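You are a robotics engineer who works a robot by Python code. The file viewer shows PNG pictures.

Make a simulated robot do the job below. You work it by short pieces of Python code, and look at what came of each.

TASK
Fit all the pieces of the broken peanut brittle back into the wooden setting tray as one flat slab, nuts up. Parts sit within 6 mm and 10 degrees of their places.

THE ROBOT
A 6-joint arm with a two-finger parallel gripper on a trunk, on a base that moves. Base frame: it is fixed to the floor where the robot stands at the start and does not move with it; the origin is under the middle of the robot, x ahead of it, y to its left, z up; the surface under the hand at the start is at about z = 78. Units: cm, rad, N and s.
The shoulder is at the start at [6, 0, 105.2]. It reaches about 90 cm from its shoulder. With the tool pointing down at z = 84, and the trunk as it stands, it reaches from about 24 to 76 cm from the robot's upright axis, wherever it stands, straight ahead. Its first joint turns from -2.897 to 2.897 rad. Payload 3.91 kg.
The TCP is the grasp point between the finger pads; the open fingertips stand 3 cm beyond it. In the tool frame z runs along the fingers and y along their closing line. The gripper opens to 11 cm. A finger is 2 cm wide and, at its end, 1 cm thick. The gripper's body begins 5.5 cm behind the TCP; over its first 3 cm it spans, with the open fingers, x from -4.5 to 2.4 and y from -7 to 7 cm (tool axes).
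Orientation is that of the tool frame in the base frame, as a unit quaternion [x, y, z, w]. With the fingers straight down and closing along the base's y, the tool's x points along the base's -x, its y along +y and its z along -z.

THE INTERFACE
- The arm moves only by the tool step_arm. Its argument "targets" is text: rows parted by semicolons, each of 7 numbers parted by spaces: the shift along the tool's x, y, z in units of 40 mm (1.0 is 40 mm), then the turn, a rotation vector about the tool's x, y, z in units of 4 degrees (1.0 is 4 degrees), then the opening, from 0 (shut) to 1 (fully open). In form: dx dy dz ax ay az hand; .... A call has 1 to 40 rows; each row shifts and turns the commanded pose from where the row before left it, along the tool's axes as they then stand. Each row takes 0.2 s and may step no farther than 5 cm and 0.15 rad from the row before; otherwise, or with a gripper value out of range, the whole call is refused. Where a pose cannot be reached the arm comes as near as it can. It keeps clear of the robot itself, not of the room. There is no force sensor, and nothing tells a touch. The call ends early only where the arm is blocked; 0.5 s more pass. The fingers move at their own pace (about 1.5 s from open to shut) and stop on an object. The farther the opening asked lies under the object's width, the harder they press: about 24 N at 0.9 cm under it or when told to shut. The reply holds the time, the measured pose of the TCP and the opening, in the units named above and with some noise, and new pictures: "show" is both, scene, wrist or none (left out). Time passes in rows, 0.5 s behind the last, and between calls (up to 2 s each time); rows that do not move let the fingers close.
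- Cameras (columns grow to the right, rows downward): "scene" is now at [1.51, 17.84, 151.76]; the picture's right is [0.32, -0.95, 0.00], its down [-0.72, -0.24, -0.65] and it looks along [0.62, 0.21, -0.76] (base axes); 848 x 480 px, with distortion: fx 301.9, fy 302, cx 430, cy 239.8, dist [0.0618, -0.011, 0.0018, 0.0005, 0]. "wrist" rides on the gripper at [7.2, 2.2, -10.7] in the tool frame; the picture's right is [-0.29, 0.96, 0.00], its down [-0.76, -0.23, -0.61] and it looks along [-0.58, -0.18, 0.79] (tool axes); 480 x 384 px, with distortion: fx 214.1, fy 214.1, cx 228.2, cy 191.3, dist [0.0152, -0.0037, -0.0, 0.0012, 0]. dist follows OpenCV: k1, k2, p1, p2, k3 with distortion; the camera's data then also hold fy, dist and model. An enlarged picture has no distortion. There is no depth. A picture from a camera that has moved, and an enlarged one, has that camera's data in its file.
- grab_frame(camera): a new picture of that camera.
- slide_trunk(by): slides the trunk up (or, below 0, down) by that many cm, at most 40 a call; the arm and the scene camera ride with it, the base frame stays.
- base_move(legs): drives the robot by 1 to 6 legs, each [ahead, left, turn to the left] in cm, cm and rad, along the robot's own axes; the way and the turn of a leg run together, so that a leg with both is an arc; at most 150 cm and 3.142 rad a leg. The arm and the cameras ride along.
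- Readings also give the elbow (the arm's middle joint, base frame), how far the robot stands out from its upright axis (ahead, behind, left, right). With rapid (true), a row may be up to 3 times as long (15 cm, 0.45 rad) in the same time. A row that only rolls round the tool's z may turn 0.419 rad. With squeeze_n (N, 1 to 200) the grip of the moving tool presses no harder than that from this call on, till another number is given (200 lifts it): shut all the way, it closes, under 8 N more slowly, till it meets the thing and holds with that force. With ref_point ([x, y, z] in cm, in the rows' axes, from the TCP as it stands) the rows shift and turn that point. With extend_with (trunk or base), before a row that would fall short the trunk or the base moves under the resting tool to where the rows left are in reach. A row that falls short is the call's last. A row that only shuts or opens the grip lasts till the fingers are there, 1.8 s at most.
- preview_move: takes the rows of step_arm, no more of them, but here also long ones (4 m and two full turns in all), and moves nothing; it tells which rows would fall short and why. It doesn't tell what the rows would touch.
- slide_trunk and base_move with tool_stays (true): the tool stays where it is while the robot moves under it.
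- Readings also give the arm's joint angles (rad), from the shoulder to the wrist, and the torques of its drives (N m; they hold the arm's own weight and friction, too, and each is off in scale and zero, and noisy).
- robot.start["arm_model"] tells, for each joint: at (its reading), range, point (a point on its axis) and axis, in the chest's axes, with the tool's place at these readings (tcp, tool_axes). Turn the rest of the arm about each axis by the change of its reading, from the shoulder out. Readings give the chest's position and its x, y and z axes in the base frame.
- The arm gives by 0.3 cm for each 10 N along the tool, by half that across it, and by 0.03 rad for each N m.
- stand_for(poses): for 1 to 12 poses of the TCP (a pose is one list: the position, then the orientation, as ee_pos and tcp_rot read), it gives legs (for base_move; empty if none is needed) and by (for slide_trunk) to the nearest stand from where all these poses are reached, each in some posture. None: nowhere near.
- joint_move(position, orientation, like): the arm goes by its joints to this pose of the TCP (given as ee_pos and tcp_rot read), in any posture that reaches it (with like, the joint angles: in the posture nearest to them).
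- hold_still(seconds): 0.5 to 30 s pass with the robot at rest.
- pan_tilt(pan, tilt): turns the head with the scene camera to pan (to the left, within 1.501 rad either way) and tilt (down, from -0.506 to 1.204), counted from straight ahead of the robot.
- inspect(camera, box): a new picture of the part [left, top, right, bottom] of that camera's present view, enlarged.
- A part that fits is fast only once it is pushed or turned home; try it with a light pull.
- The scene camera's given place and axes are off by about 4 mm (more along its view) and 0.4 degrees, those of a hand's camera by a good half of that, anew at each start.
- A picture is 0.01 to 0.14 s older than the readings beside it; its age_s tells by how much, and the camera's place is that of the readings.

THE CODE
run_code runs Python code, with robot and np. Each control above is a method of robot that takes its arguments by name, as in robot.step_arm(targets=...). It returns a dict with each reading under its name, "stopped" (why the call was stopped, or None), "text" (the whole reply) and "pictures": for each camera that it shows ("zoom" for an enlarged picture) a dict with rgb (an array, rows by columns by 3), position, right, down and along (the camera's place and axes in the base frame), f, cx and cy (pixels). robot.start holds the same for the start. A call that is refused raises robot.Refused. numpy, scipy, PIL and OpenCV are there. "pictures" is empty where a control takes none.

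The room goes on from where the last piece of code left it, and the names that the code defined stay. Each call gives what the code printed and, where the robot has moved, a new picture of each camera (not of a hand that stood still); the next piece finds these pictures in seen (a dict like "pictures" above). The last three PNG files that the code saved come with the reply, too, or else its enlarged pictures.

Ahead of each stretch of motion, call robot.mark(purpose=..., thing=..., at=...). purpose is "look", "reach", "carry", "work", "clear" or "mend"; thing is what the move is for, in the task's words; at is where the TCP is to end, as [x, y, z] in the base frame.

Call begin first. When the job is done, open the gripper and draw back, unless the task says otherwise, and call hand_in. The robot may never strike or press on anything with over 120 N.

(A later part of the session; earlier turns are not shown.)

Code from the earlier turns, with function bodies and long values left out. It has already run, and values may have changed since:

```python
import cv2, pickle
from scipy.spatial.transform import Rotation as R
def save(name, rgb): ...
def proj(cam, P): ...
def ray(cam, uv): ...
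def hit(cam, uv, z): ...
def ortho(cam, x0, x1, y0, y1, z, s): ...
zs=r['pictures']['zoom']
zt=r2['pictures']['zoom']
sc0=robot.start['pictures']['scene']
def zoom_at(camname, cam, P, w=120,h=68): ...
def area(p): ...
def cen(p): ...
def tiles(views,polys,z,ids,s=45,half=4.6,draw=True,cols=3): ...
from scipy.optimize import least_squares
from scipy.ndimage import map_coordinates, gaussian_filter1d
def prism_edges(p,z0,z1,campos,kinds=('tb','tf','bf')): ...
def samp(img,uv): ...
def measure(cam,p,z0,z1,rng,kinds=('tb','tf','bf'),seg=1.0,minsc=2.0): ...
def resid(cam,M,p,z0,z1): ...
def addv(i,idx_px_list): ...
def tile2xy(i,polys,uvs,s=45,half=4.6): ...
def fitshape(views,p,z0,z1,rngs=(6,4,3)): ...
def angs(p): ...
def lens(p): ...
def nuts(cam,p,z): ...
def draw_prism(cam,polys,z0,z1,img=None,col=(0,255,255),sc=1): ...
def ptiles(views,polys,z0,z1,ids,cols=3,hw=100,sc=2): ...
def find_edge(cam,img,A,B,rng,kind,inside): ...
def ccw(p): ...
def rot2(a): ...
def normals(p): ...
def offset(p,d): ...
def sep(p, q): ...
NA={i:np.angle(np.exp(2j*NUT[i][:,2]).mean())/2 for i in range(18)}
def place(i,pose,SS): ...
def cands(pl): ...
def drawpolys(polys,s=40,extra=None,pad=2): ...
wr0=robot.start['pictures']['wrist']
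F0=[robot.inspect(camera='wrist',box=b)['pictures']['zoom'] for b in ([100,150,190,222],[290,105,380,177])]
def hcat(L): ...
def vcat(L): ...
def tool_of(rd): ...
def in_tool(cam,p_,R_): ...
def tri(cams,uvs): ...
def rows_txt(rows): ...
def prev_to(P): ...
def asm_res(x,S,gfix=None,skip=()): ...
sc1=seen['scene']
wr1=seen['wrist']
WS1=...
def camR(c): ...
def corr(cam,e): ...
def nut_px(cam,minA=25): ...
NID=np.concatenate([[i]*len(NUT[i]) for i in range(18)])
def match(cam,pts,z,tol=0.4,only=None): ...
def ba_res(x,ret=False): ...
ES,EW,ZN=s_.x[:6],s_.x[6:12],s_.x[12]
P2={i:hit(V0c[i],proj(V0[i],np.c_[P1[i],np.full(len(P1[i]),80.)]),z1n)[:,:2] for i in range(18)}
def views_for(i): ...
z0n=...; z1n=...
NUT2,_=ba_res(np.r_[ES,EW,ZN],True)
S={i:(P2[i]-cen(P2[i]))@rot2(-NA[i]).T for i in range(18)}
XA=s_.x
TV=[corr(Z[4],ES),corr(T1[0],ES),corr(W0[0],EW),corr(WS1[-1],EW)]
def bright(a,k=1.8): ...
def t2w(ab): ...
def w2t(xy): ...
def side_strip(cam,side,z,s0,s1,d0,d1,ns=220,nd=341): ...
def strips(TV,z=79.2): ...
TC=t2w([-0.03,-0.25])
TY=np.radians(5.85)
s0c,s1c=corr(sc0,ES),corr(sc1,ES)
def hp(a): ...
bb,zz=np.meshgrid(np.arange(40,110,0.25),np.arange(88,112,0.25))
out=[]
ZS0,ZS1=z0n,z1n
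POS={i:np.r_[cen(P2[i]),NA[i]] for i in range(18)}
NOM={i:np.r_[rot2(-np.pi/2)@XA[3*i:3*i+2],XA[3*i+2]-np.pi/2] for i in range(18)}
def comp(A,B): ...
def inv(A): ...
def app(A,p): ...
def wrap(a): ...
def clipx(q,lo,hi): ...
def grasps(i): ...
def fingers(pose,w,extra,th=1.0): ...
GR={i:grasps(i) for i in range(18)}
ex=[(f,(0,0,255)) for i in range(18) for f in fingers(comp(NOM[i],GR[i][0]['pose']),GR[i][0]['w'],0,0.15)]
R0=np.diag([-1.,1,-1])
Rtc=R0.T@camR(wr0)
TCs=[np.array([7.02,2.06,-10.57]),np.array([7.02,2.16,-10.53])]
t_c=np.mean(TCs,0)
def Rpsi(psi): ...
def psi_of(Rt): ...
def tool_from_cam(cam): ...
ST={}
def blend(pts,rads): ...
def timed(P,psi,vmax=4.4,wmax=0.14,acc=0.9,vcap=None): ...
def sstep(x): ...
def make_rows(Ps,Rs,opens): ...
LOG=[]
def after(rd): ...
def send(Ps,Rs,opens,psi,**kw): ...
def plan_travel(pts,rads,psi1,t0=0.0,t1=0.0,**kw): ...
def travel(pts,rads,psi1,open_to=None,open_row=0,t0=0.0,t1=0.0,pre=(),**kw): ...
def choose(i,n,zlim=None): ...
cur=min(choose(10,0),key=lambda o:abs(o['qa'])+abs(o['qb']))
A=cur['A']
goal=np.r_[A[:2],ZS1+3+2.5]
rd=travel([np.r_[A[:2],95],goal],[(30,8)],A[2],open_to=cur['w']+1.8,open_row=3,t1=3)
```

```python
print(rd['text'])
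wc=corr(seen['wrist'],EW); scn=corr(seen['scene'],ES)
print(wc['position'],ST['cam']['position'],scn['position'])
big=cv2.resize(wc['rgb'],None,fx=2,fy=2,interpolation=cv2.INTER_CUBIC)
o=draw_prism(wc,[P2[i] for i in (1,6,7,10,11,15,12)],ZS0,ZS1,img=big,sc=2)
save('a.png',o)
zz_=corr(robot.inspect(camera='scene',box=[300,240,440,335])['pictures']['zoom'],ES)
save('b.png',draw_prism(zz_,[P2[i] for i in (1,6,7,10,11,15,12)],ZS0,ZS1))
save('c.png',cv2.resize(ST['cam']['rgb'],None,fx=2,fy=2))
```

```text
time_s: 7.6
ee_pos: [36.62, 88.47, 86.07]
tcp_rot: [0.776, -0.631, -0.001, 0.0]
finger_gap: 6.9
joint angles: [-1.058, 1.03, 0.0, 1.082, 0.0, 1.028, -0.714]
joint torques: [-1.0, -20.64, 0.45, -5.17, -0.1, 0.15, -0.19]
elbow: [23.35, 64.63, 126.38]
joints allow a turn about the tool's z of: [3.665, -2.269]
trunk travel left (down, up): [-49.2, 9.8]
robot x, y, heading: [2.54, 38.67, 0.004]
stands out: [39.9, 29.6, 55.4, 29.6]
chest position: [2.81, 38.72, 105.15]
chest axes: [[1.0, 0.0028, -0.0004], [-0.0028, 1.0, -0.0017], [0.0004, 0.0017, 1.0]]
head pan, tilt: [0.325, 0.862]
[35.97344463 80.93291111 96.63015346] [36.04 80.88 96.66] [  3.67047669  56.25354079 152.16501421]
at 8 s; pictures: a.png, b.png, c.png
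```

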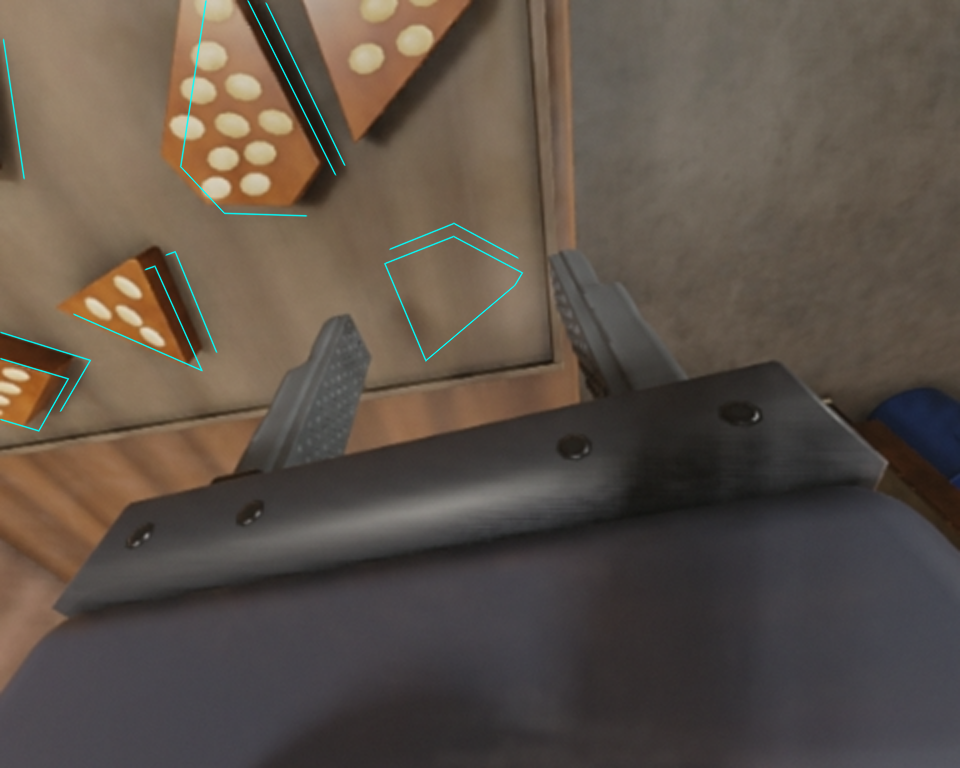

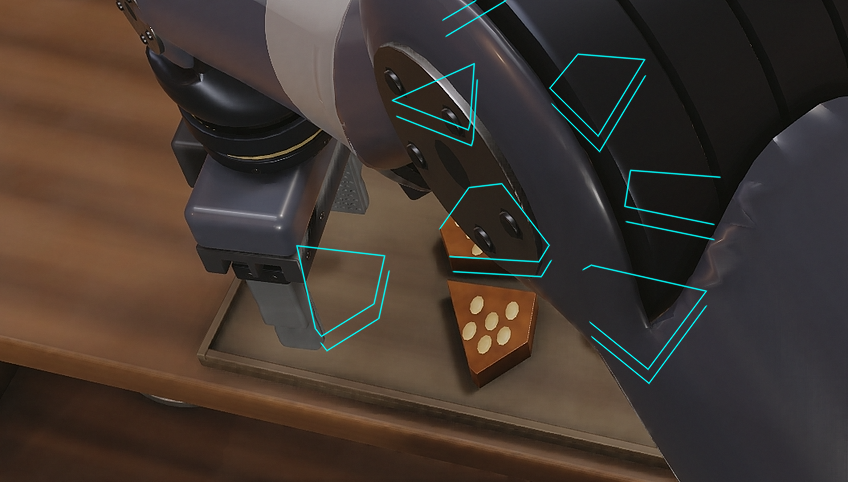

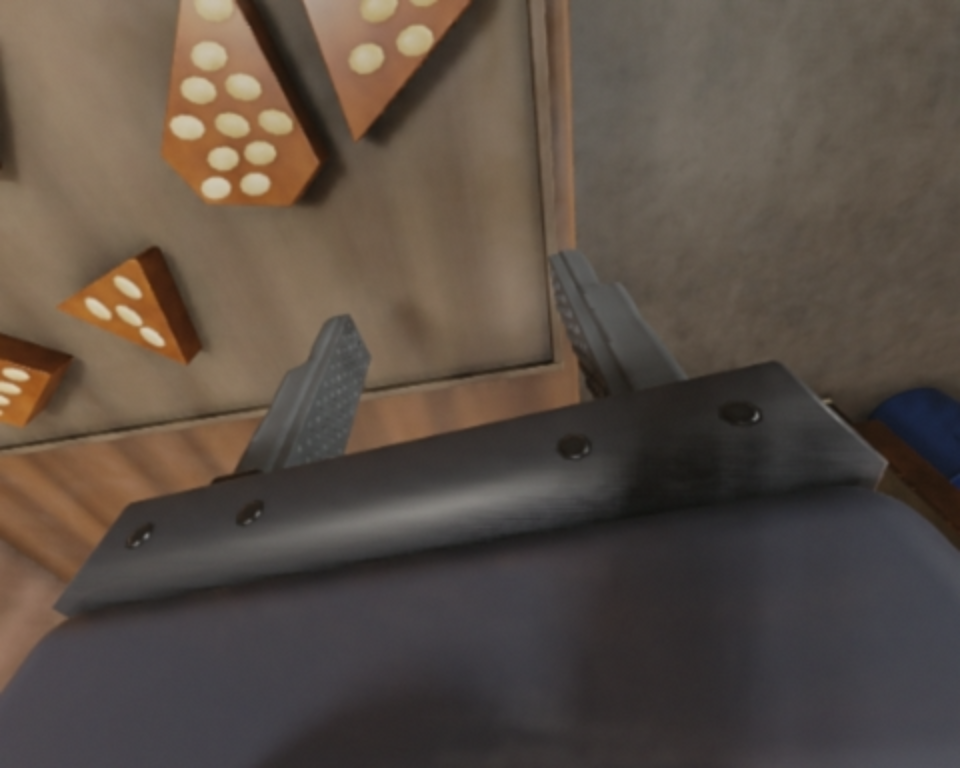

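```python
def fit_pose(views,Sp,pose,z0,z1,rngs=(8,4,2.5),kinds=('tb','tf','bf'),freez=False,masks=None,verbose=False,minsc=2.0):
    pose=np.array(pose,float); dz=0.
    for rng in rngs:
        p=app(pose,Sp); Ms=[measure(v,p,z0+dz,z1+dz,rng,kinds,seg=0.6,minsc=minsc) for v in views]
        if masks is not None: Ms=[[m for m in M if not mk(m)] for M,mk in zip(Ms,masks)]
        ws=[np.array([0.5 if m[1]=='tf' else 1 for m in M]) for M in Ms]
        if sum(len(M) for M in Ms)<4: return None
        x0=np.r_[pose,dz]
        f=lambda x: np.concatenate([resid(v,M,app(x[:3],Sp),z0+x[3],z1+x[3])*w/0.015 for v,M,w in zip(views,Ms,ws)]+[(x[:3]-x0[:3])/[0.5,0.5,0.2],[x[3]/(0.5 if freez else 1e-4)]])
        s_=least_squares(f,x0,loss='cauchy' if rng<5 else 'soft_l1'); pose=s_.x[:3]; dz=s_.x[3]
    rr=s_.fun[:-4]*0.015
    return dict(pose=pose,dz=dz,n=len(rr),inl=int((abs(rr)<0.03).sum()),med=float(np.median(abs(rr))),Ms=Ms,sd=np.sqrt(np.diag(np.linalg.pinv(s_.jac.T@s_.jac))))
sc2=seen['scene']
for i in (5,9):
    v=corr(zoom_at('scene',sc2,np.r_[POS[i][:2],80]),ES); o=fit_pose([v],S[i],POS[i],ZS0,ZS1); print(i,np.round(o['pose']-POS[i],3),o['n'],o['inl'])
Q=hit(zz_,nut_px(zz_),ZN)[:,:2]; print(np.round(Q,2), np.round(NUT2[NID==10],2))
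T2=corr(zoom_at('scene',sc2,[59,11,79],150,90),ES)
save('a.png',strips([TV[0],TV[1],T2]))
wz=[robot.inspect(camera='wrist',box=b)['pictures']['zoom'] for b in ([60,0,200,112],[0,110,130,214],[140,0,260,96])]
for w in wz:
    c=corr(w,EW); j,uv=match(c,NUT2,ZN,tol=1.0); print(NID[j],np.round(hit(c,uv,ZN)[:,:2]-NUT2[j],2).tolist())
save('b.png',hcat([w['rgb'] for w in wz]))
```

```text
5 [ 0.005 -0.018  0.   ] 34 34
9 [-0.003 -0.022  0.   ] 37 37
[[41.32 82.7 ]
 [38.3  81.32]
 [38.6  79.45]
 [37.67 80.16]
 [36.81 81.04]
 [37.12 79.25]
 [36.35 79.97]] [[38.01 88.  ]
 [37.66 89.88]
 [37.07 88.73]
 [36.53 87.77]
 [36.16 89.56]
 [35.74 88.49]]
[11 11 11 11 11 11 11 11 11 11] [[0.48, -0.42], [-0.24, 0.39], [0.49, -0.41], [-0.17, 0.56], [-0.18, 0.56], [0.5, -0.4], [-0.09, 0.46], [0.49, -0.39], [-0.28, 0.48], [0.5, -0.38]]
[6 6 6 6 1] [[0.56, -0.36], [0.58, -0.35], [-0.53, 0.07], [0.57, -0.33], [-0.69, 0.06]]
[] []
at 8 s; pictures: a.png, b.png
```

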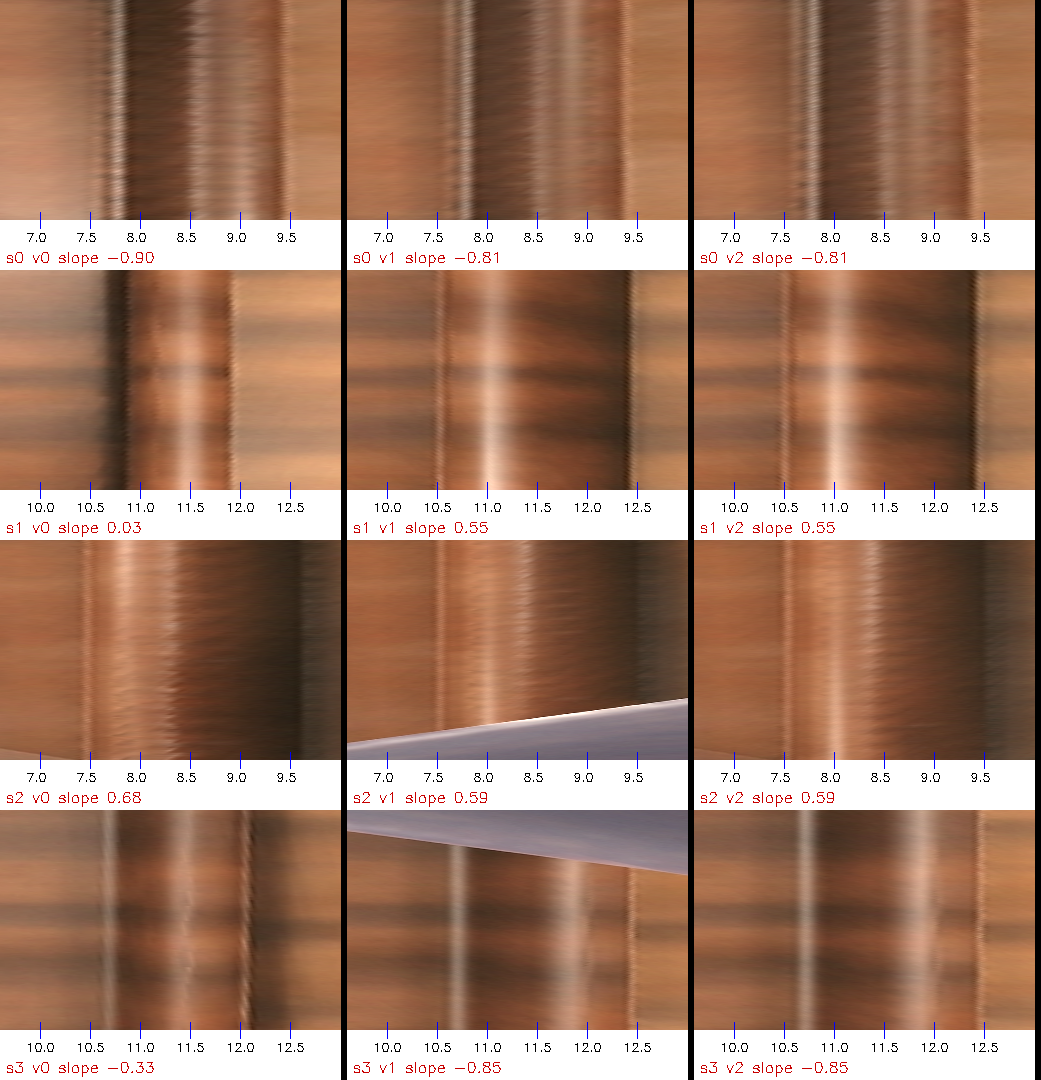

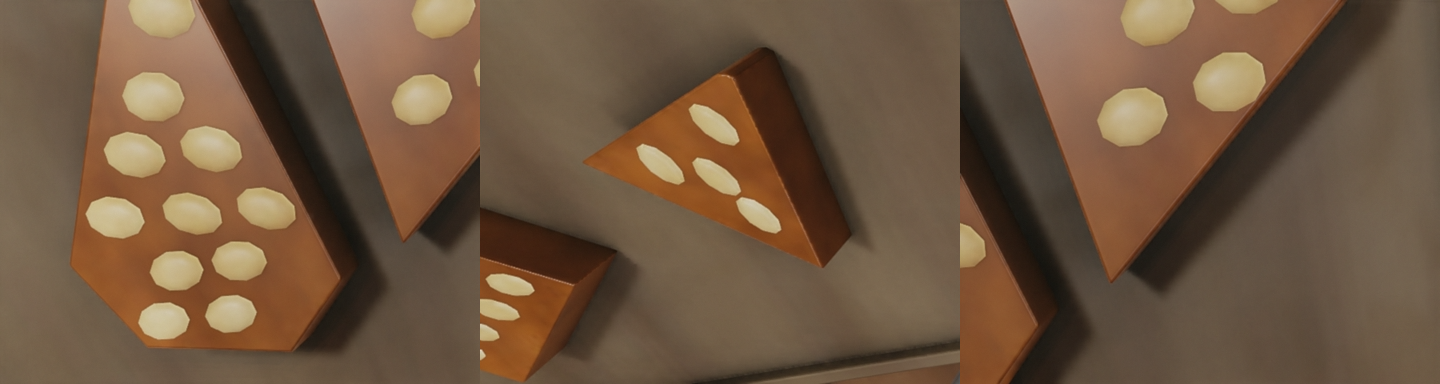

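```python
def find_edge(cam,img,A,B,rng,kind,inside):
    a,b=proj(cam,A),proj(cam,B); L=np.linalg.norm(b-a)
    H,W=img.shape[:2]
    if L<2.5 or min(a[0],b[0],a[1],b[1])<rng+1 or max(a[0],b[0])>W-rng-2 or max(a[1],b[1])>H-rng-2: return None
    t=(b-a)/L; n=np.array([t[1],-t[0]])
    if n@(proj(cam,inside)-a)>0: n=-n
    ts=np.linspace(0,1,max(4,int(L))); ds=np.arange(-rng-1,rng+1.01,0.25)
    uv=a+ts[:,None,None]*(b-a)+ds[None,:,None]*n
    pr=np.median(samp(img,uv),0)
    g=gaussian_filter1d(pr,2.5,axis=0,order=1,mode='nearest')*4
    if kind=='tb': sc=-(g[:,0]-g[:,2])
    elif kind=='bf':
        q=(pr[:,0]-pr[:,2])/(pr.sum(1)+15)*200
        sc=-gaussian_filter1d(q,2.5,order=1,mode='nearest')*4
    else: sc=-(g[:,0]+g[:,1])*0.6
    nut=(pr[:,1]>0.8*pr[:,0])&(pr[:,1]>130)
    if nut.any(): sc=np.where(cv2.dilate(nut.astype(np.uint8)[:,None],np.ones((25,1),np.uint8))[:,0]>0,0,sc)
    k=4+np.argmax(sc[4:-4]); 
    if k<=4 or k>=len(sc)-5 or sc[k-1]==0 or sc[k+1]==0: return None
    dd=0.5*(sc[k-1]-sc[k+1])/(sc[k-1]-2*sc[k]+sc[k+1]-1e-9)
    return (a+b)/2+(ds[k]+dd*0.25)*n, sc[k], L
POS0={i:POS[i].copy() for i in POS}
CAL=[]
def add_cal(raw,i,pose0,shift=(0,0),rngs=(10,4,2.5)):
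    c=corr(raw,EW); o=fit_pose([c],S[i],pose0+[shift[0],shift[1],0],ZS0,ZS1,rngs=rngs,freez=True)
    if o is None: print(i,'none'); return
    print(i,np.round(o['pose']-pose0,3),'dz',round(o['dz'],3),o['n'],o['inl'],round(o['med'],4))
    if o['inl']>0.7*o['n']:
        M=o['Ms'][0]; rr=resid(c,M,app(o['pose'],S[i]),ZS0+o['dz'],ZS1+o['dz'])
        CAL.append((raw,i,pose0.copy(),[m for m,r_ in zip(M,rr) if abs(r_)<0.04]))
for w,i in zip(WS1[1:6],(14,9,13,8,4)): add_cal(w,i,POS[i],rngs=(4,2.5))
add_cal(WS1[5],5,POS[5],rngs=(4,2.5))
add_cal(wz[0],11,POS[11],(0.49,-0.4)); add_cal(wz[1],6,POS[6],(0.56,-0.35)); add_cal(wz[1],1,POS[1],(0.6,-0.33))
EW0=EW.copy()
def cal_res(x):
    out=[resid(corr(raw,x[:6]),M,app(p0+[x[6],x[7],0],S[i]),ZS0+x[8],ZS1+x[8])/0.02*np.array([0.5 if m[1]=='tf' else 1 for m in M]) for raw,i,p0,M in CAL]
    return np.concatenate(out+[x[:3]/0.2,x[3:6]/0.004,x[6:]/0.3])
s_=least_squares(cal_res,np.r_[EW,0,0,0],loss='soft_l1',x_scale=np.r_[[.1]*3,[.001]*3,[.1]*3])
print(np.round(s_.x,4),np.std(s_.fun[:-9])*0.02); print(np.round(np.sqrt(np.diag(np.linalg.inv(s_.jac.T@s_.jac))),4)); XC=s_.x
print('cam in tool shift',Rtc@XC[:3], 'TCs',np.round(TCs,2))
F1=[robot.inspect(camera='wrist',box=b)['pictures']['zoom'] for b in ([135,145,215,209],[255,115,335,179])]
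save('a.png',vcat([hcat([cv2.resize(bright(f['rgb'],1.6),None,fx=1.5,fy=1.5) for f in F]) for F in (F0,F1)]))
```

```text
14 [ 0.004  0.039 -0.   ] dz -0.089 42 42 0.0023
9 [0.02  0.013 0.001] dz -0.038 44 44 0.0036
13 [-0.107 -0.046 -0.002] dz 0.051 14 14 0.0014
8 [-0.003 -0.023  0.   ] dz 0.023 33 33 0.0008
4 [ 0.058  0.06  -0.001] dz -0.089 43 43 0.005
5 none
11 [ 0.413 -0.41  -0.   ] dz 0.133 29 29 0.0021
6 [ 0.4   -0.436  0.001] dz 0.185 36 36 0.0018
1 [ 0.432 -0.404 -0.001] dz 0.158 23 23 0.0025
[ 1.034e-01  3.301e-01  3.382e-01 -4.000e-03  2.000e-04  2.200e-03
  3.786e-01 -2.000e-04  7.590e-02] 0.006898671028455955
[0.0149 0.1669 0.2163 0.0006 0.0003 0.0003 0.0098 0.016  0.2723]
cam in tool shift [-0.47761825 -0.03590667  0.06807901] TCs [[  7.02   2.06 -10.57]
 [  7.02   2.16 -10.53]
 [  7.3    2.08 -10.61]]
at 8 s; pictures: a.png
```

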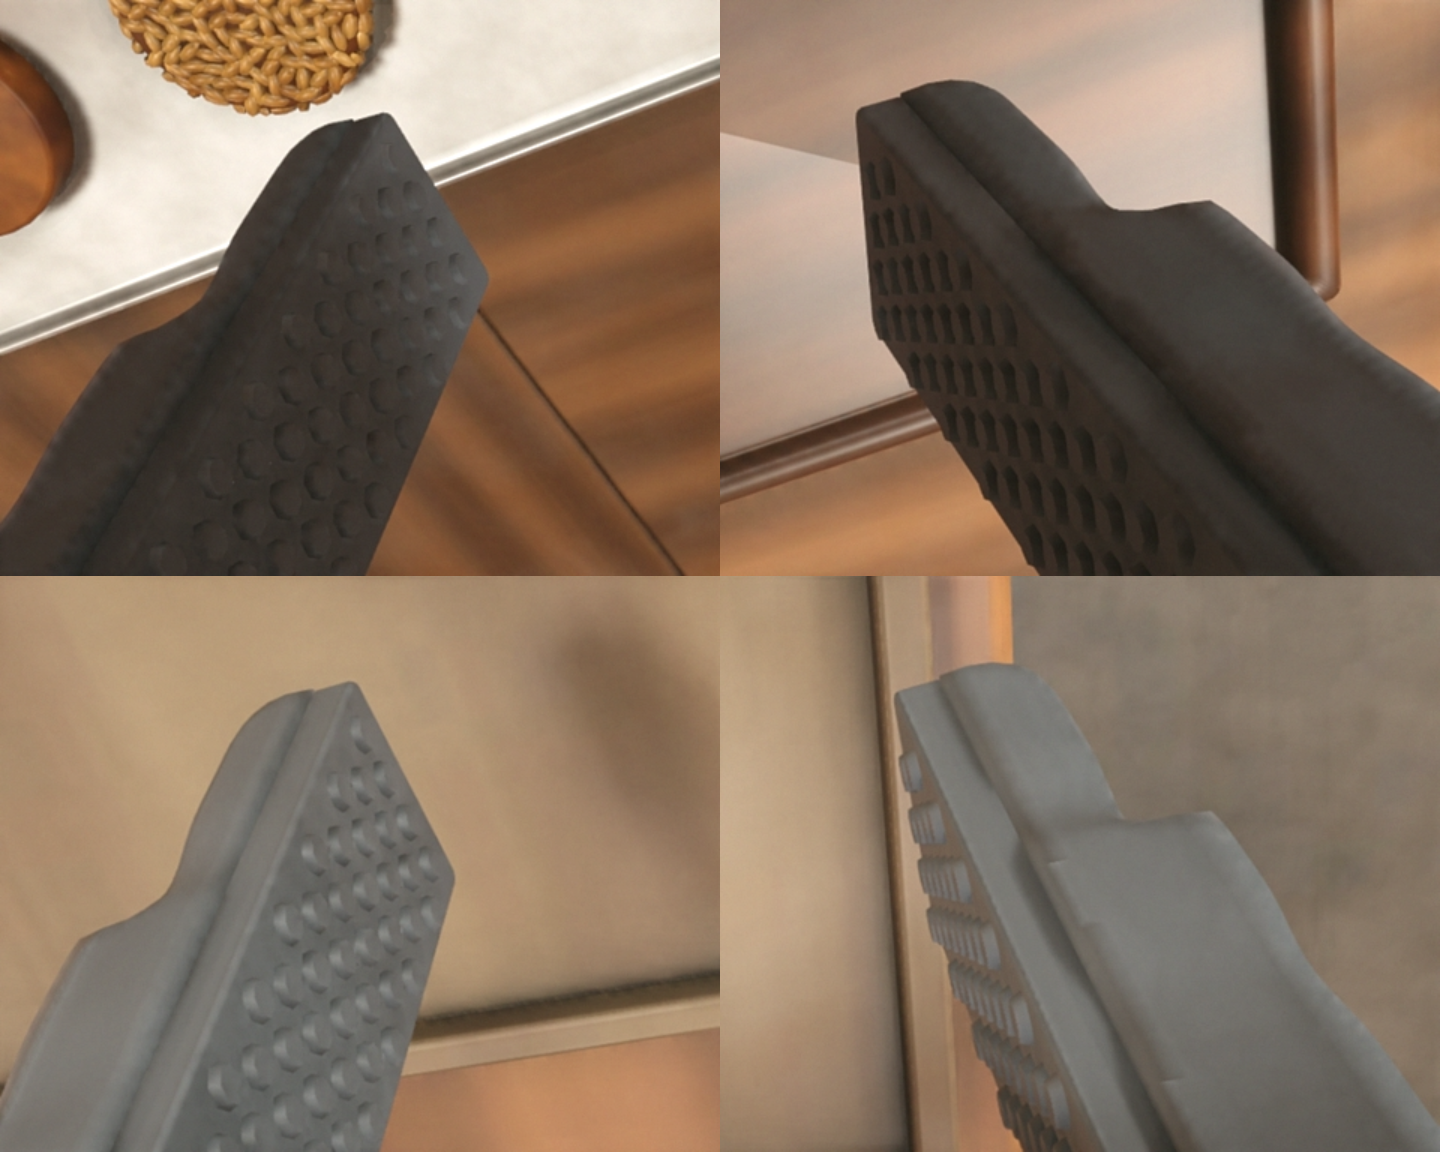

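```python
t_c=np.array([7.15,2.12,-10.62])
def cam_in_tool(raw):
    pt,Rt=tool_from_cam(raw); return in_tool(corr(raw,XC[:6]),pt,Rt)
obs=[(F0[0],(386,113),-1,10.98,1),(F0[0],(490,277),-1,10.98,-1),(F1[0],(353,105),-1,6.9,1),(F1[0],(455,302),-1,6.9,-1),(F0[1],(137,108),1,10.98,1),(F1[1],(174,117),1,6.9,1),(F0[1],(156,338),1,10.98,-1)]
def fres(x):
    out=[]
    for raw,uv,sg,gap,sx in obs:
        P=np.array([x[0]+sx*x[3],x[1]+sg*(gap/2+x[4]),x[2]]); out.append(proj(cam_in_tool(raw),P)-((np.array(uv)+0.5)/1.5-0.5))
    return np.concatenate(out)
s_=least_squares(fres,[0,0,3,1,0]); print(np.round(s_.x,3),np.round(s_.fun,1)); print(np.round(np.sqrt(np.diag(np.linalg.inv(s_.jac.T@s_.jac))),3))
print(cam_in_tool(F0[0])['position'])
```

```text
[-0.178 -0.112  2.886  0.991  0.083] [-0.  -1.5 -0.   2.8 -0.1 -0.8  0.5  1.6 -0.   1.4  0.4  0.4 -0.8 -3.8]
[0.032 0.01  0.063 0.007 0.022]
[  6.67238175   2.08409333 -10.55192099]
at 8 s; pictures: none, as the robot has not moved
```

```python
for idx in ((0,2),(1,3),(4,5)):
    cs=[];us=[]
    for k in idx:
        raw,uv,sg,gap,sx=obs[k]; c=cam_in_tool(raw); c['position']=c['position']-np.array([0,sg*gap/2,0]); cs.append(c); us.append((np.array(uv)+0.5)/1.5-0.5)
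    print(tri(cs,us))
def fres2(x):
    out=[]
    for raw,uv,sg,gap,sx in obs[:6]:
        P=np.array([x[0]+sx*x[3],x[1]+sg*(gap/2+x[4]),x[2]]); out.append(proj(cam_in_tool(raw),P)-((np.array(uv)+0.5)/1.5-0.5))
    return np.concatenate(out)
s_=least_squares(fres2,[0,0,3,1,0]); print(np.round(s_.x,3),np.round(s_.fun,1))
# move the world model into the wrist camera's frame
EW=XC[:6].copy(); DW=XC[6:].copy()
def scam(raw):
    c=corr(raw,ES); c['position']=c['position']+DW; return c
def wcam(raw): return corr(raw,EW)
for i in POS: POS[i]=POS0[i]+[DW[0],DW[1],0]
ZS0,ZS1=z0n+DW[2],z1n+DW[2]; TC=TC+DW[:2]; ZT0=79.2+DW[2]
v=scam(zoom_at('scene',sc2,[38,80,80])); 
o=fit_pose([v],S[10],POS[10]+[0.6,-8.55,0],ZS0,ZS1); print(o['pose']-POS[10],o['n'],o['inl'])
o=fit_pose([v,wcam(wz[2])],S[10],o['pose'],ZS0,ZS1); print(o['pose']-POS[10],o['n'],o['inl']); POS[10]=o['pose']
for n,g in enumerate(GR[10]):
    F=fingers(comp(POS[10],g['pose']),g['w'],0.7)
    print(n,g['cost'],[min((round(sep(f,app(POS[j],S[j])),2),j) for j in range(18) if j!=10) for f in F])
sheet=hit(scam(zs),[[93,325],[333,40],[733,103],[596,430]],79.7)[:,:2]
save('a.png',drawpolys({i:app(POS[i],S[i]) for i in range(18)},s=22,pad=5,extra=[(sheet,(0,0,0))]+[(f,(0,0,255)) for g in GR[10] for f in fingers(comp(POS[10],g['pose']),g['w'],0.7)]))
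```

```text
(array([ 0.81336514, -0.18358355,  2.84890375]), [array([-0.1, -0.3]), array([0.1, 0.4])])
(array([-1.19765659, -0.23568007,  2.9943813 ]), [array([0.2, 0.6]), array([-0.2, -0.7])])
(array([ 0.83878788, -0.0347567 ,  2.85189751]), [array([0.1, 0.5]), array([-0.1, -0.5])])
[-0.162 -0.109  2.885  0.976  0.081] [ 0.2 -1.6 -0.8  1.1  0.2 -0.9 -0.2 -0.4  0.1  1.4  0.4  0.4]
[ 0.63155213 -8.54407389 -0.02377388] 30 30
[ 0.63248411 -8.5438548  -0.02364979] 36 36
0 0.013004972048600804 [(np.float64(5.41), 15), (np.float64(-0.09), 11)]
1 0.8394261907157133 [(np.float64(-0.2), 11), (np.float64(3.7), 15)]
2 1.0182682375528564 [(np.float64(0.74), 15), (np.float64(2.59), 11)]
at 8 s; pictures: a.png
```

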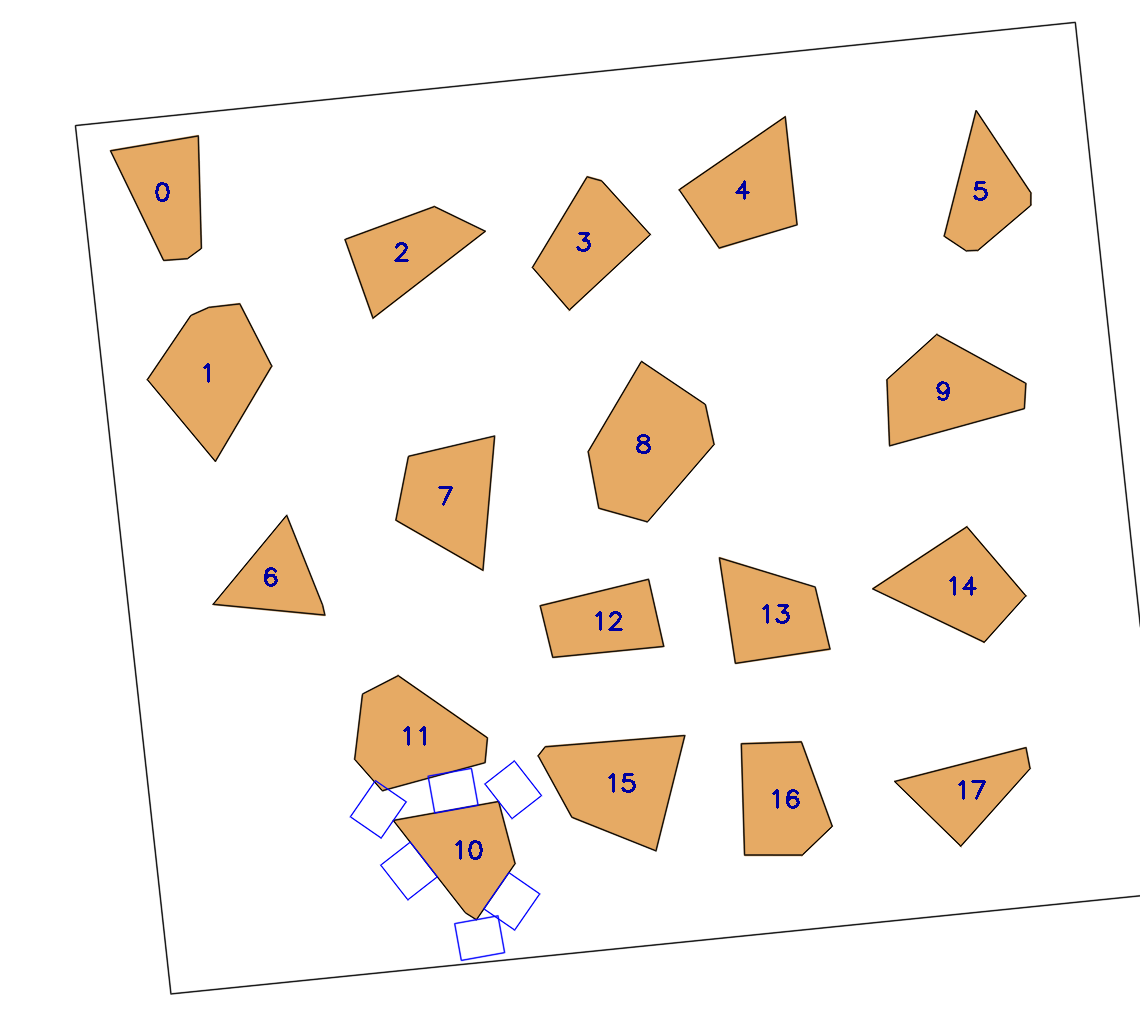

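```python
old=t_c.copy(); t_c=np.array([7.32,2.23,-10.52])
ST['p']=ST['p']+np.array([0.17,-0.11,0.10])
ST['pm'],ST['Rm']=tool_from_cam(ST['cam']); print(ST['pm']-ST['p'])
def bias():
    return ST['pm']-ST['p'], R.from_matrix(ST['Rm']@ST['R'].T).as_rotvec()
cur=min(choose(10,0),key=lambda o:abs(o['qa'])+abs(o['qb'])); A=cur['A']; print(A)
b,br=bias()
goal=np.r_[A[:2],ZS1+3+1.2]-b
robot.mark(purpose='reach',thing='peanut brittle piece',at=[float(v) for v in np.r_[A[:2],ZS1+2.45]])
rd=travel([goal+[0,0,1.0],goal],[(5,1.0)],A[2],open_to=cur['w']+0.7,open_row=0)
def wzoom(center,z,w=110,h=88):
    u,v=proj(wcam(ST['cam']),np.r_[center[:2],z]); l=int(np.clip(round(u-w/2),0,480-w)); t=int(np.clip(round(v-h/2),0,384-h))
    return robot.inspect(camera='wrist',box=[l,t,l+w,t+h])['pictures']['zoom']
raw=wzoom(POS[10],ZS1,130,104); c=wcam(raw)
o=fit_pose([c],S[10],POS[10],ZS0,ZS1,freez=True); print(o['pose']-POS[10],o['dz'],o['n'],o['inl'],o['med'])
def show(c,polys,z0,z1,sc=2):
    big=cv2.resize(c['rgb'],None,fx=sc,fy=sc,interpolation=cv2.INTER_CUBIC); c2=dict(c); c2['f']=c['f']*sc; c2['cx']=(c['cx']+.5)*sc-.5; c2['cy']=(c['cy']+.5)*sc-.5
    if 'fy' in c: c2['fy']=c['fy']*sc
    return draw_prism(c2,polys,z0,z1,img=big),c2
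save('a.png',show(c,[app(POS[j],S[j]) for j in (10,11)],ZS0,ZS1)[0])
```

```text
[ 0.03926576 -0.05259089  0.16735146]
[37.56271969 80.15261085  1.749166  ]
rows 7
t 9.3 stopped None tcp [37.34 80.3  84.48] err [-0.186  0.093 -0.017] roterr [ 0.003   0.0029 -0.0029] gap 5.83 q [-0.965, 0.92, 0.0, 1.375, 0.003, 0.843, -0.784]
[-0.23338951  0.06640166 -0.00282839] -0.19870897583380873 38 38 0.004765182876348542
at 9 s; pictures: scene, wrist, a.png
```

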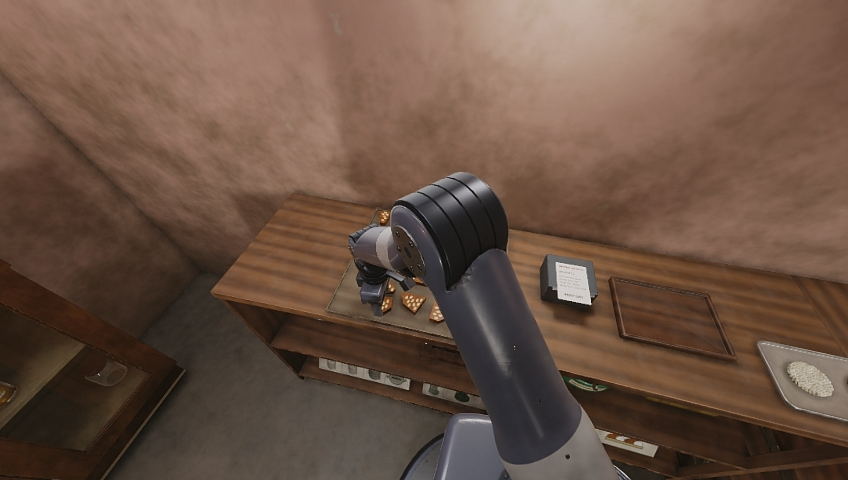

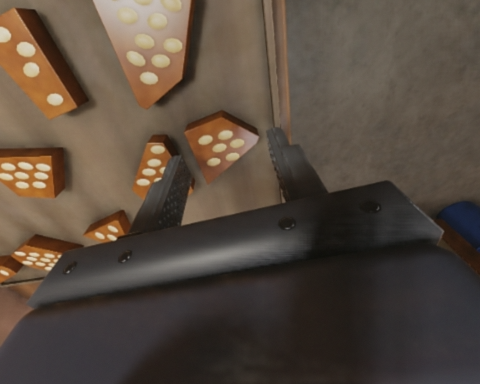

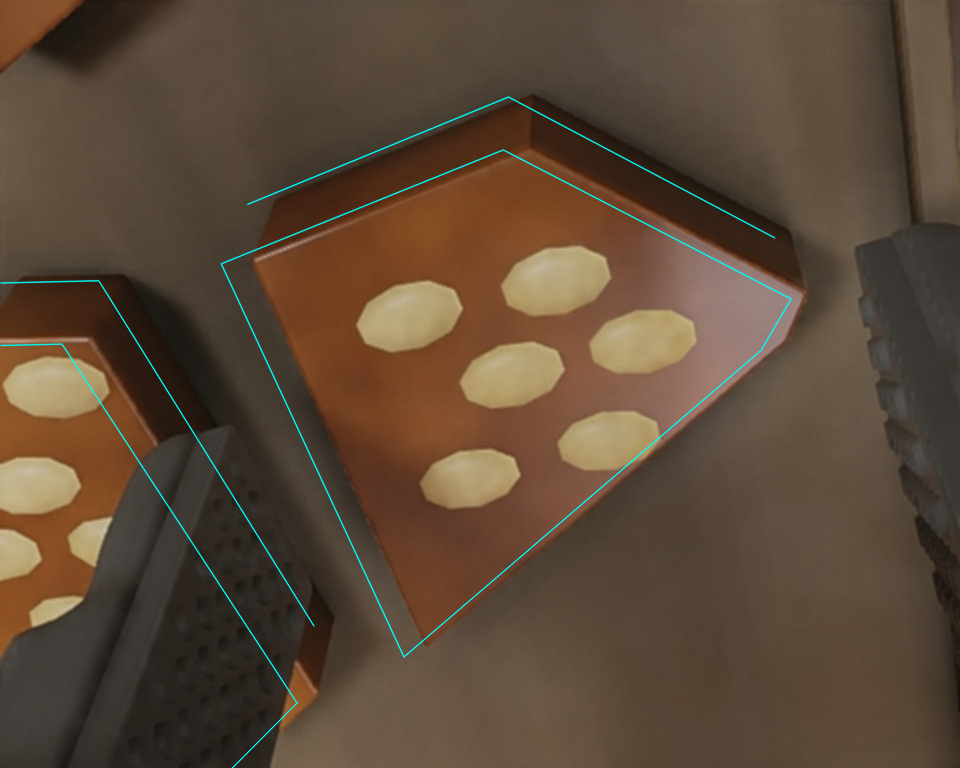

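```python
import time; t_=time.time()
NL={i:(NUT2[NID==i]-POS0[i][:2])@rot2(POS0[i][2]) for i in range(18)}; NH=0.03
def nut_px(cam,minA=25):
    o=cv2.GaussianBlur(cam['rgb'].astype(np.float32),(0,0),0.8); s=o.sum(-1)+30
    f=(o[...,1]-(o[...,0]+o[...,2])/2)/s
    m=((o[...,1]>0.79*o[...,0])&(f>0.012)&(o[...,1]>105)&(o[...,2]<0.9*o[...,1])).astype(np.uint8)
    m=cv2.morphologyEx(m,cv2.MORPH_OPEN,np.ones((3,3),np.uint8))
    cs,_=cv2.findContours(m,cv2.RETR_EXTERNAL,cv2.CHAIN_APPROX_NONE); out=[]; H,W=m.shape
    for c in cs:
        x,y,w,h=cv2.boundingRect(c); M=cv2.moments(c)
        if M['m00']<minA or x<=0 or y<=0 or x+w>=W or y+h>=H: continue
        if M['m00']<0.9*cv2.contourArea(cv2.convexHull(c)): continue
        out.append([M['m10']/M['m00'],M['m01']/M['m00'],M['m00']])
    return np.array(out).reshape(-1,3)
def nut_area(cam,uv,z):
    a=hit(cam,uv[:,:2],z)[:,:2]; b=hit(cam,uv[:,:2]+[1,0],z)[:,:2]-a; c=hit(cam,uv[:,:2]+[0,1],z)[:,:2]-a
    return uv[:,2]*abs(b[:,0]*c[:,1]-b[:,1]*c[:,0])
def setpose(raw,pos,M):
    c=dict(raw); c['position']=pos; c['right'],c['down'],c['along']=M[:,0],M[:,1],M[:,2]; return c
HE={'R':Rtc@R.from_rotvec(EW[3:]).as_matrix(),'t':t_c+Rtc@EW[:3]}   # camera in the tool frame
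def cam_at(raw,pt,Rt): return setpose(raw,pt+Rt@HE['t'],Rt@HE['R'])
def box3(x0,x1,y0,y1,z0,z1): return np.array([[x,y,z] for x in (x0,x1) for y in (y0,y1) for z in (z0,z1)],float)
def hand_mask(raw,gap,extra=()):
    c=cam_at(raw,np.zeros(3),np.eye(3)); m=np.zeros(raw['rgb'].shape[:2],np.uint8); g=gap/2
    B=[box3(-4.5,2.5,-7.5,7.5,-7,-5.3)]
    for s in (1,-1): B+=[box3(-1.12,1.12,s*(g-0.08),s*(g+1.1),0,3.1),box3(-1.35,1.35,s*(g-0.08),s*(g+1.7),-5.5,1.2)]
    for b in list(B)+list(extra):
        uv=np.clip(proj(c,b),-5000,5000); cv2.fillConvexPoly(m,cv2.convexHull(np.round(uv).astype(np.int32)),1)
    return m
def inmask(m,uv):
    u,v=int(round(uv[0])),int(round(uv[1])); return not(0<=v<m.shape[0] and 0<=u<m.shape[1]) or m[v,u]>0
def hidden_bf(cam,uv,i,polys,z1):
    q=hit(cam,uv,z1)[:2]
    return any(j!=i and cv2.pointPolygonTest(p.astype(np.float32),(float(q[0]),float(q[1])),True)>-0.15 for j,p in polys.items())
def gather(cams,masks,nutc,poses,z0,z1,rng,ntol,edges=True):
    polys={i:app(p,S[i]) for i,p in poses.items()}; E=[];Nn=[]
    pts=np.concatenate([app(p,NL[i]) for i,p in poses.items()]); ids=np.concatenate([[i]*len(NL[i]) for i in poses]); loc=np.concatenate([NL[i] for i in poses])
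    for t,(c,mk,uv) in enumerate(zip(cams,masks,nutc)):
        if len(uv):
            Q=hit(c,uv[:,:2],z1+NH)[:,:2]; D=np.linalg.norm(Q[:,None]-pts[None],axis=-1); j=D.argmin(1); ar=nut_area(c,uv,z1)
            for k in range(len(uv)):
                if D[k,j[k]]<ntol and 0.42<ar[k]<0.85 and not (mk is not None and inmask(mk[1],uv[k])): Nn.append((t,ids[j[k]],loc[j[k]],uv[k,:2]))
        if not edges: continue
        H,W=c['rgb'].shape[:2]
        for i,p in polys.items():
            u=proj(c,np.c_[p,np.full(len(p),z1)])
            if ((np.c_[p,np.full(len(p),z1)]-c['position'])@c['along']).min()<3 or u[:,0].max()<0 or u[:,1].max()<0 or u[:,0].min()>W or u[:,1].min()>H: continue
            M=[m for m in measure(c,p,z0,z1,rng,seg=0.9) if not (mk is not None and inmask(mk[0],m[2])) and not (m[1]=='bf' and hidden_bf(c,m[2],i,polys,z1))]
            if M: E.append((t,i,M))
    return E,Nn
def obs_res(cams,E,Nn,poses,z0,z1):
    out=[resid(cams[t],M,app(poses[i],S[i]),z0,z1)*np.array([0.6 if m[1]!='tb' else 1 for m in M]) for t,i,M in E]
    for t in range(len(cams)):
        L=[n for n in Nn if n[0]==t]
        if L: out.append(0.7*(hit(cams[t],np.array([n[3] for n in L]),z1+NH)[:,:2]-np.array([app(poses[n[1]],n[2]) for n in L])).ravel())
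    return np.concatenate(out) if out else np.zeros(0)
def mk_masks(tiles,gap,extra=()):
    out=[]
    for t in tiles:
        m=hand_mask(t,gap,extra); k=int(t['f']*0.45/15)*2+1; out.append((cv2.dilate(m,np.ones((5,5),np.uint8)),cv2.dilate(m,cv2.getStructuringElement(cv2.MORPH_ELLIPSE,(k,k)))))
    return out
def pnp(tiles,pt,Rt,poses,z0,z1,gap,extra=(),srot=0.004):
    masks=mk_masks(tiles,gap,extra); nutc=[nut_px(t) for t in tiles]; x=np.zeros(6)
    def cams(x): 
        Rx=R.from_rotvec(x[3:]).as_matrix()@Rt; return [cam_at(t,pt+x[:3],Rx) for t in tiles]
    for rng,ntol,ed in ((0,0.5,False),(0,0.2,False),(4,0.1,True),(2.5,0.08,True)):
        E,Nn=gather(cams(x),masks,nutc,poses,z0,z1,rng,ntol,ed)
        f=lambda x: np.r_[obs_res(cams(x),E,Nn,poses,z0,z1)/(0.015 if ed else 0.04),x[:3]/0.4,x[3:5]/srot*(1 if ed else 3),x[5]/0.01]
        s_=least_squares(f,x,loss='cauchy' if ed else 'soft_l1',x_scale=[.1]*3+[.003]*3); x=s_.x
    rr=s_.fun[:-6]*0.015; sd=np.sqrt(np.diag(np.linalg.inv(s_.jac.T@s_.jac)))
    print(' pnp d',np.round(x[:3],3),np.round(x[3:],4),'nuts',len(Nn),'n',len(rr),'inl',int((abs(rr)<0.03).sum()),'med',round(float(np.median(abs(rr))),4) if len(rr) else None,'sd',np.round(sd[:3],3),np.round(sd[3:],4))
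    return pt+x[:3],R.from_rotvec(x[3:]).as_matrix()@Rt
def wtiles(boxes=([0,0,180,144],[150,0,330,144],[300,0,480,144],[0,110,180,254],[150,90,330,234])):
    return [robot.inspect(camera='wrist',box=list(b))['pictures']['zoom'] for b in boxes]
TL=wtiles(); print(time.time()-t_)
print(np.round(np.percentile(np.concatenate([nut_area(wcam(t),nut_px(t),ZS1) for t in TL]),[5,25,50,75,95]),2))
pv,Rv=pnp(TL,ST['p'],ST['R'],POS,ZS0,ZS1,5.83); print(time.time()-t_)
pv0,Rv0=pnp(wz,LOG[0][0]+[0.17,-0.11,0.10],LOG[0][1],POS,ZS0,ZS1,6.9)
pa,Ra=tool_from_cam(wr1); pv1,Rv1=pnp(WS1[:6],pa,R.from_rotvec([0,0,-0.0028]).as_matrix()@R0,POS,ZS0,ZS1,11)
```

```text
1.9643192291259766
[0.12 0.45 0.47 0.5  0.51]
 pnp d [0.023 0.038 0.157] [ 0.0036 -0.0014 -0.0014] nuts 27 n 202 inl 202 med 0.0046 sd [0.005 0.007 0.013] [0.0009 0.0008 0.0004]
2.6402676105499268
 pnp d [ 0.033 -0.05   0.152] [ 0.0009 -0.0019  0.0008] nuts 18 n 103 inl 103 med 0.0032 sd [0.01  0.016 0.03 ] [0.0023 0.0017 0.0005]
 pnp d [0.01  0.053 0.12 ] [-0.0027  0.0007  0.0034] nuts 71 n 443 inl 417 med 0.0072 sd [0.022 0.016 0.032] [0.0006 0.0006 0.0002]
at 9 s; pictures: 106_zoom.png, 107_zoom.png, 108_zoom.png
```

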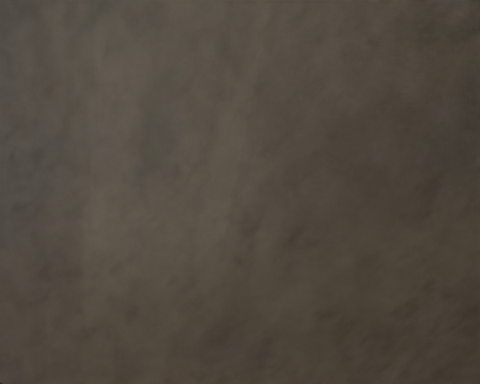

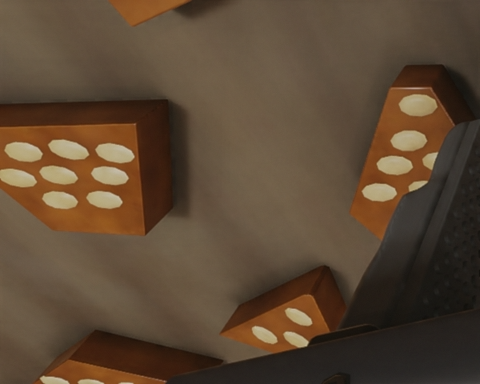

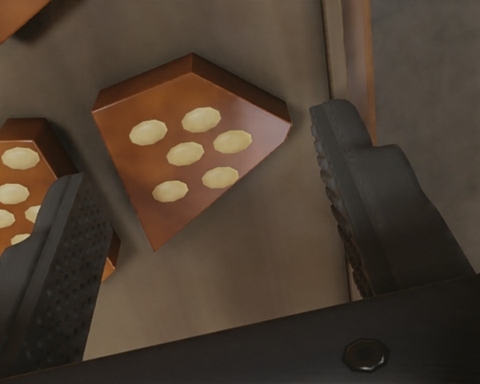

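```python
import inspect as _i
def gather(cams,masks,nutc,poses,z0,z1,rng,ntol,edges=True):
    polys={i:app(p,S[i]) for i,p in poses.items()}; E=[];Nn=[]
    pts=np.concatenate([app(p,NL[i]) for i,p in poses.items()]); ids=np.concatenate([[i]*len(NL[i]) for i in poses]); loc=np.concatenate([NL[i] for i in poses])
    for t,(c,mk,uv) in enumerate(zip(cams,masks,nutc)):
        if len(uv):
            Q=hit(c,uv[:,:2],z1+NH)[:,:2]; D=np.linalg.norm(Q[:,None]-pts[None],axis=-1); j=D.argmin(1); ar=nut_area(c,uv,z1)
            for k in range(len(uv)):
                if D[k,j[k]]<ntol and 0.37<ar[k]<0.62 and not (mk is not None and inmask(mk[1],uv[k])): Nn.append((t,ids[j[k]],loc[j[k]],uv[k,:2]))
        if not edges: continue
        H,W=c['rgb'].shape[:2]
        for i,p in polys.items():
            u=proj(c,np.c_[p,np.full(len(p),z1)])
            if ((np.c_[p,np.full(len(p),z1)]-c['position'])@c['along']).min()<3 or u[:,0].max()<0 or u[:,1].max()<0 or u[:,0].min()>W or u[:,1].min()>H: continue
            M=[m for m in measure(c,p,z0,z1,rng,seg=0.9) if not (mk is not None and inmask(mk[0],m[2])) and not (m[1]=='bf' and hidden_bf(c,m[2],i,polys,z1))]
            if M: E.append((t,i,M))
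    return E,Nn
ST['pv'],ST['Rv']=pv,Rv
def after(rd):
    ST['cam'],ST['rd']=rd['pictures']['wrist'],rd
    LOG.append((ST['p'].copy(),ST['R'].copy(),ST['cam']['position'],camR(ST['cam']),rd['ee_pos'],rd['tcp_rot'],rd['joint angles']))
    print('t',rd['time_s'],'stopped',rd['stopped'],'ee',rd['ee_pos'],'ee-cmd',np.round(np.array(rd['ee_pos'])-ST['p'],2),'gap',rd['finger_gap'],'q',rd['joint angles'])
def short_path(goal,psi_goal,n,lead=0.55):
    # goal in true coordinates; sideways error is taken out in the first part of the descent
    b=ST['pv']-ST['p']; g=np.asarray(goal)-b; dpsi=wrap(psi_goal-psi_of(ST['Rv']))
    t=np.arange(1,n+1)/n; h=sstep(t/lead); v=sstep(t)
    Ps=ST['p']+np.c_[np.outer(h,(g-ST['p'])[:2]),v*(g-ST['p'])[2]]; ps=ST['psi']+h*dpsi
    return list(Ps),list(ps),b
DEPTH=0.55
Ps,ps,b=short_path(np.r_[A[:2],ZS1+3-DEPTH],A[2],4)
rd=send(Ps,[Rpsi(a) for a in ps],[ST['open']]*len(Ps),ps[-1])
TL=wtiles(([0,0,180,144],[150,0,330,144],[0,110,180,254],[150,90,330,234]))
ST['pv'],ST['Rv']=pnp(TL,ST['p']+b,ST['R'],POS,ZS0,ZS1,5.83); print(ST['pv'][:2]-A[:2],ST['pv'][2]-3-ZS1,psi_of(ST['Rv'])-A[2])
zz=robot.inspect(camera='scene',box=[345,280,425,326])['pictures']['zoom']
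save('a.png',vcat([cv2.resize(TL[3]['rgb'],None,fx=1.7,fy=1.7),zz['rgb']]))
```

```text
t 10.6 stopped None ee [37.26, 79.9, 82.63] ee-cmd [-0.28 -0.21 -0.13] gap 5.83 q [-0.963, 0.956, 0.0, 1.377, 0.003, 0.806, -0.785]
 pnp d [-0.037 -0.016 -0.13 ] [ 0.0018 -0.0016 -0.0024] nuts 16 n 144 inl 144 med 0.0043 sd [0.006 0.006 0.013] [0.0012 0.0009 0.0005]
[-0.03657369 -0.01646743] -0.680173396199919 -0.0009186100522209362
at 11 s; pictures: scene, wrist, a.png
```

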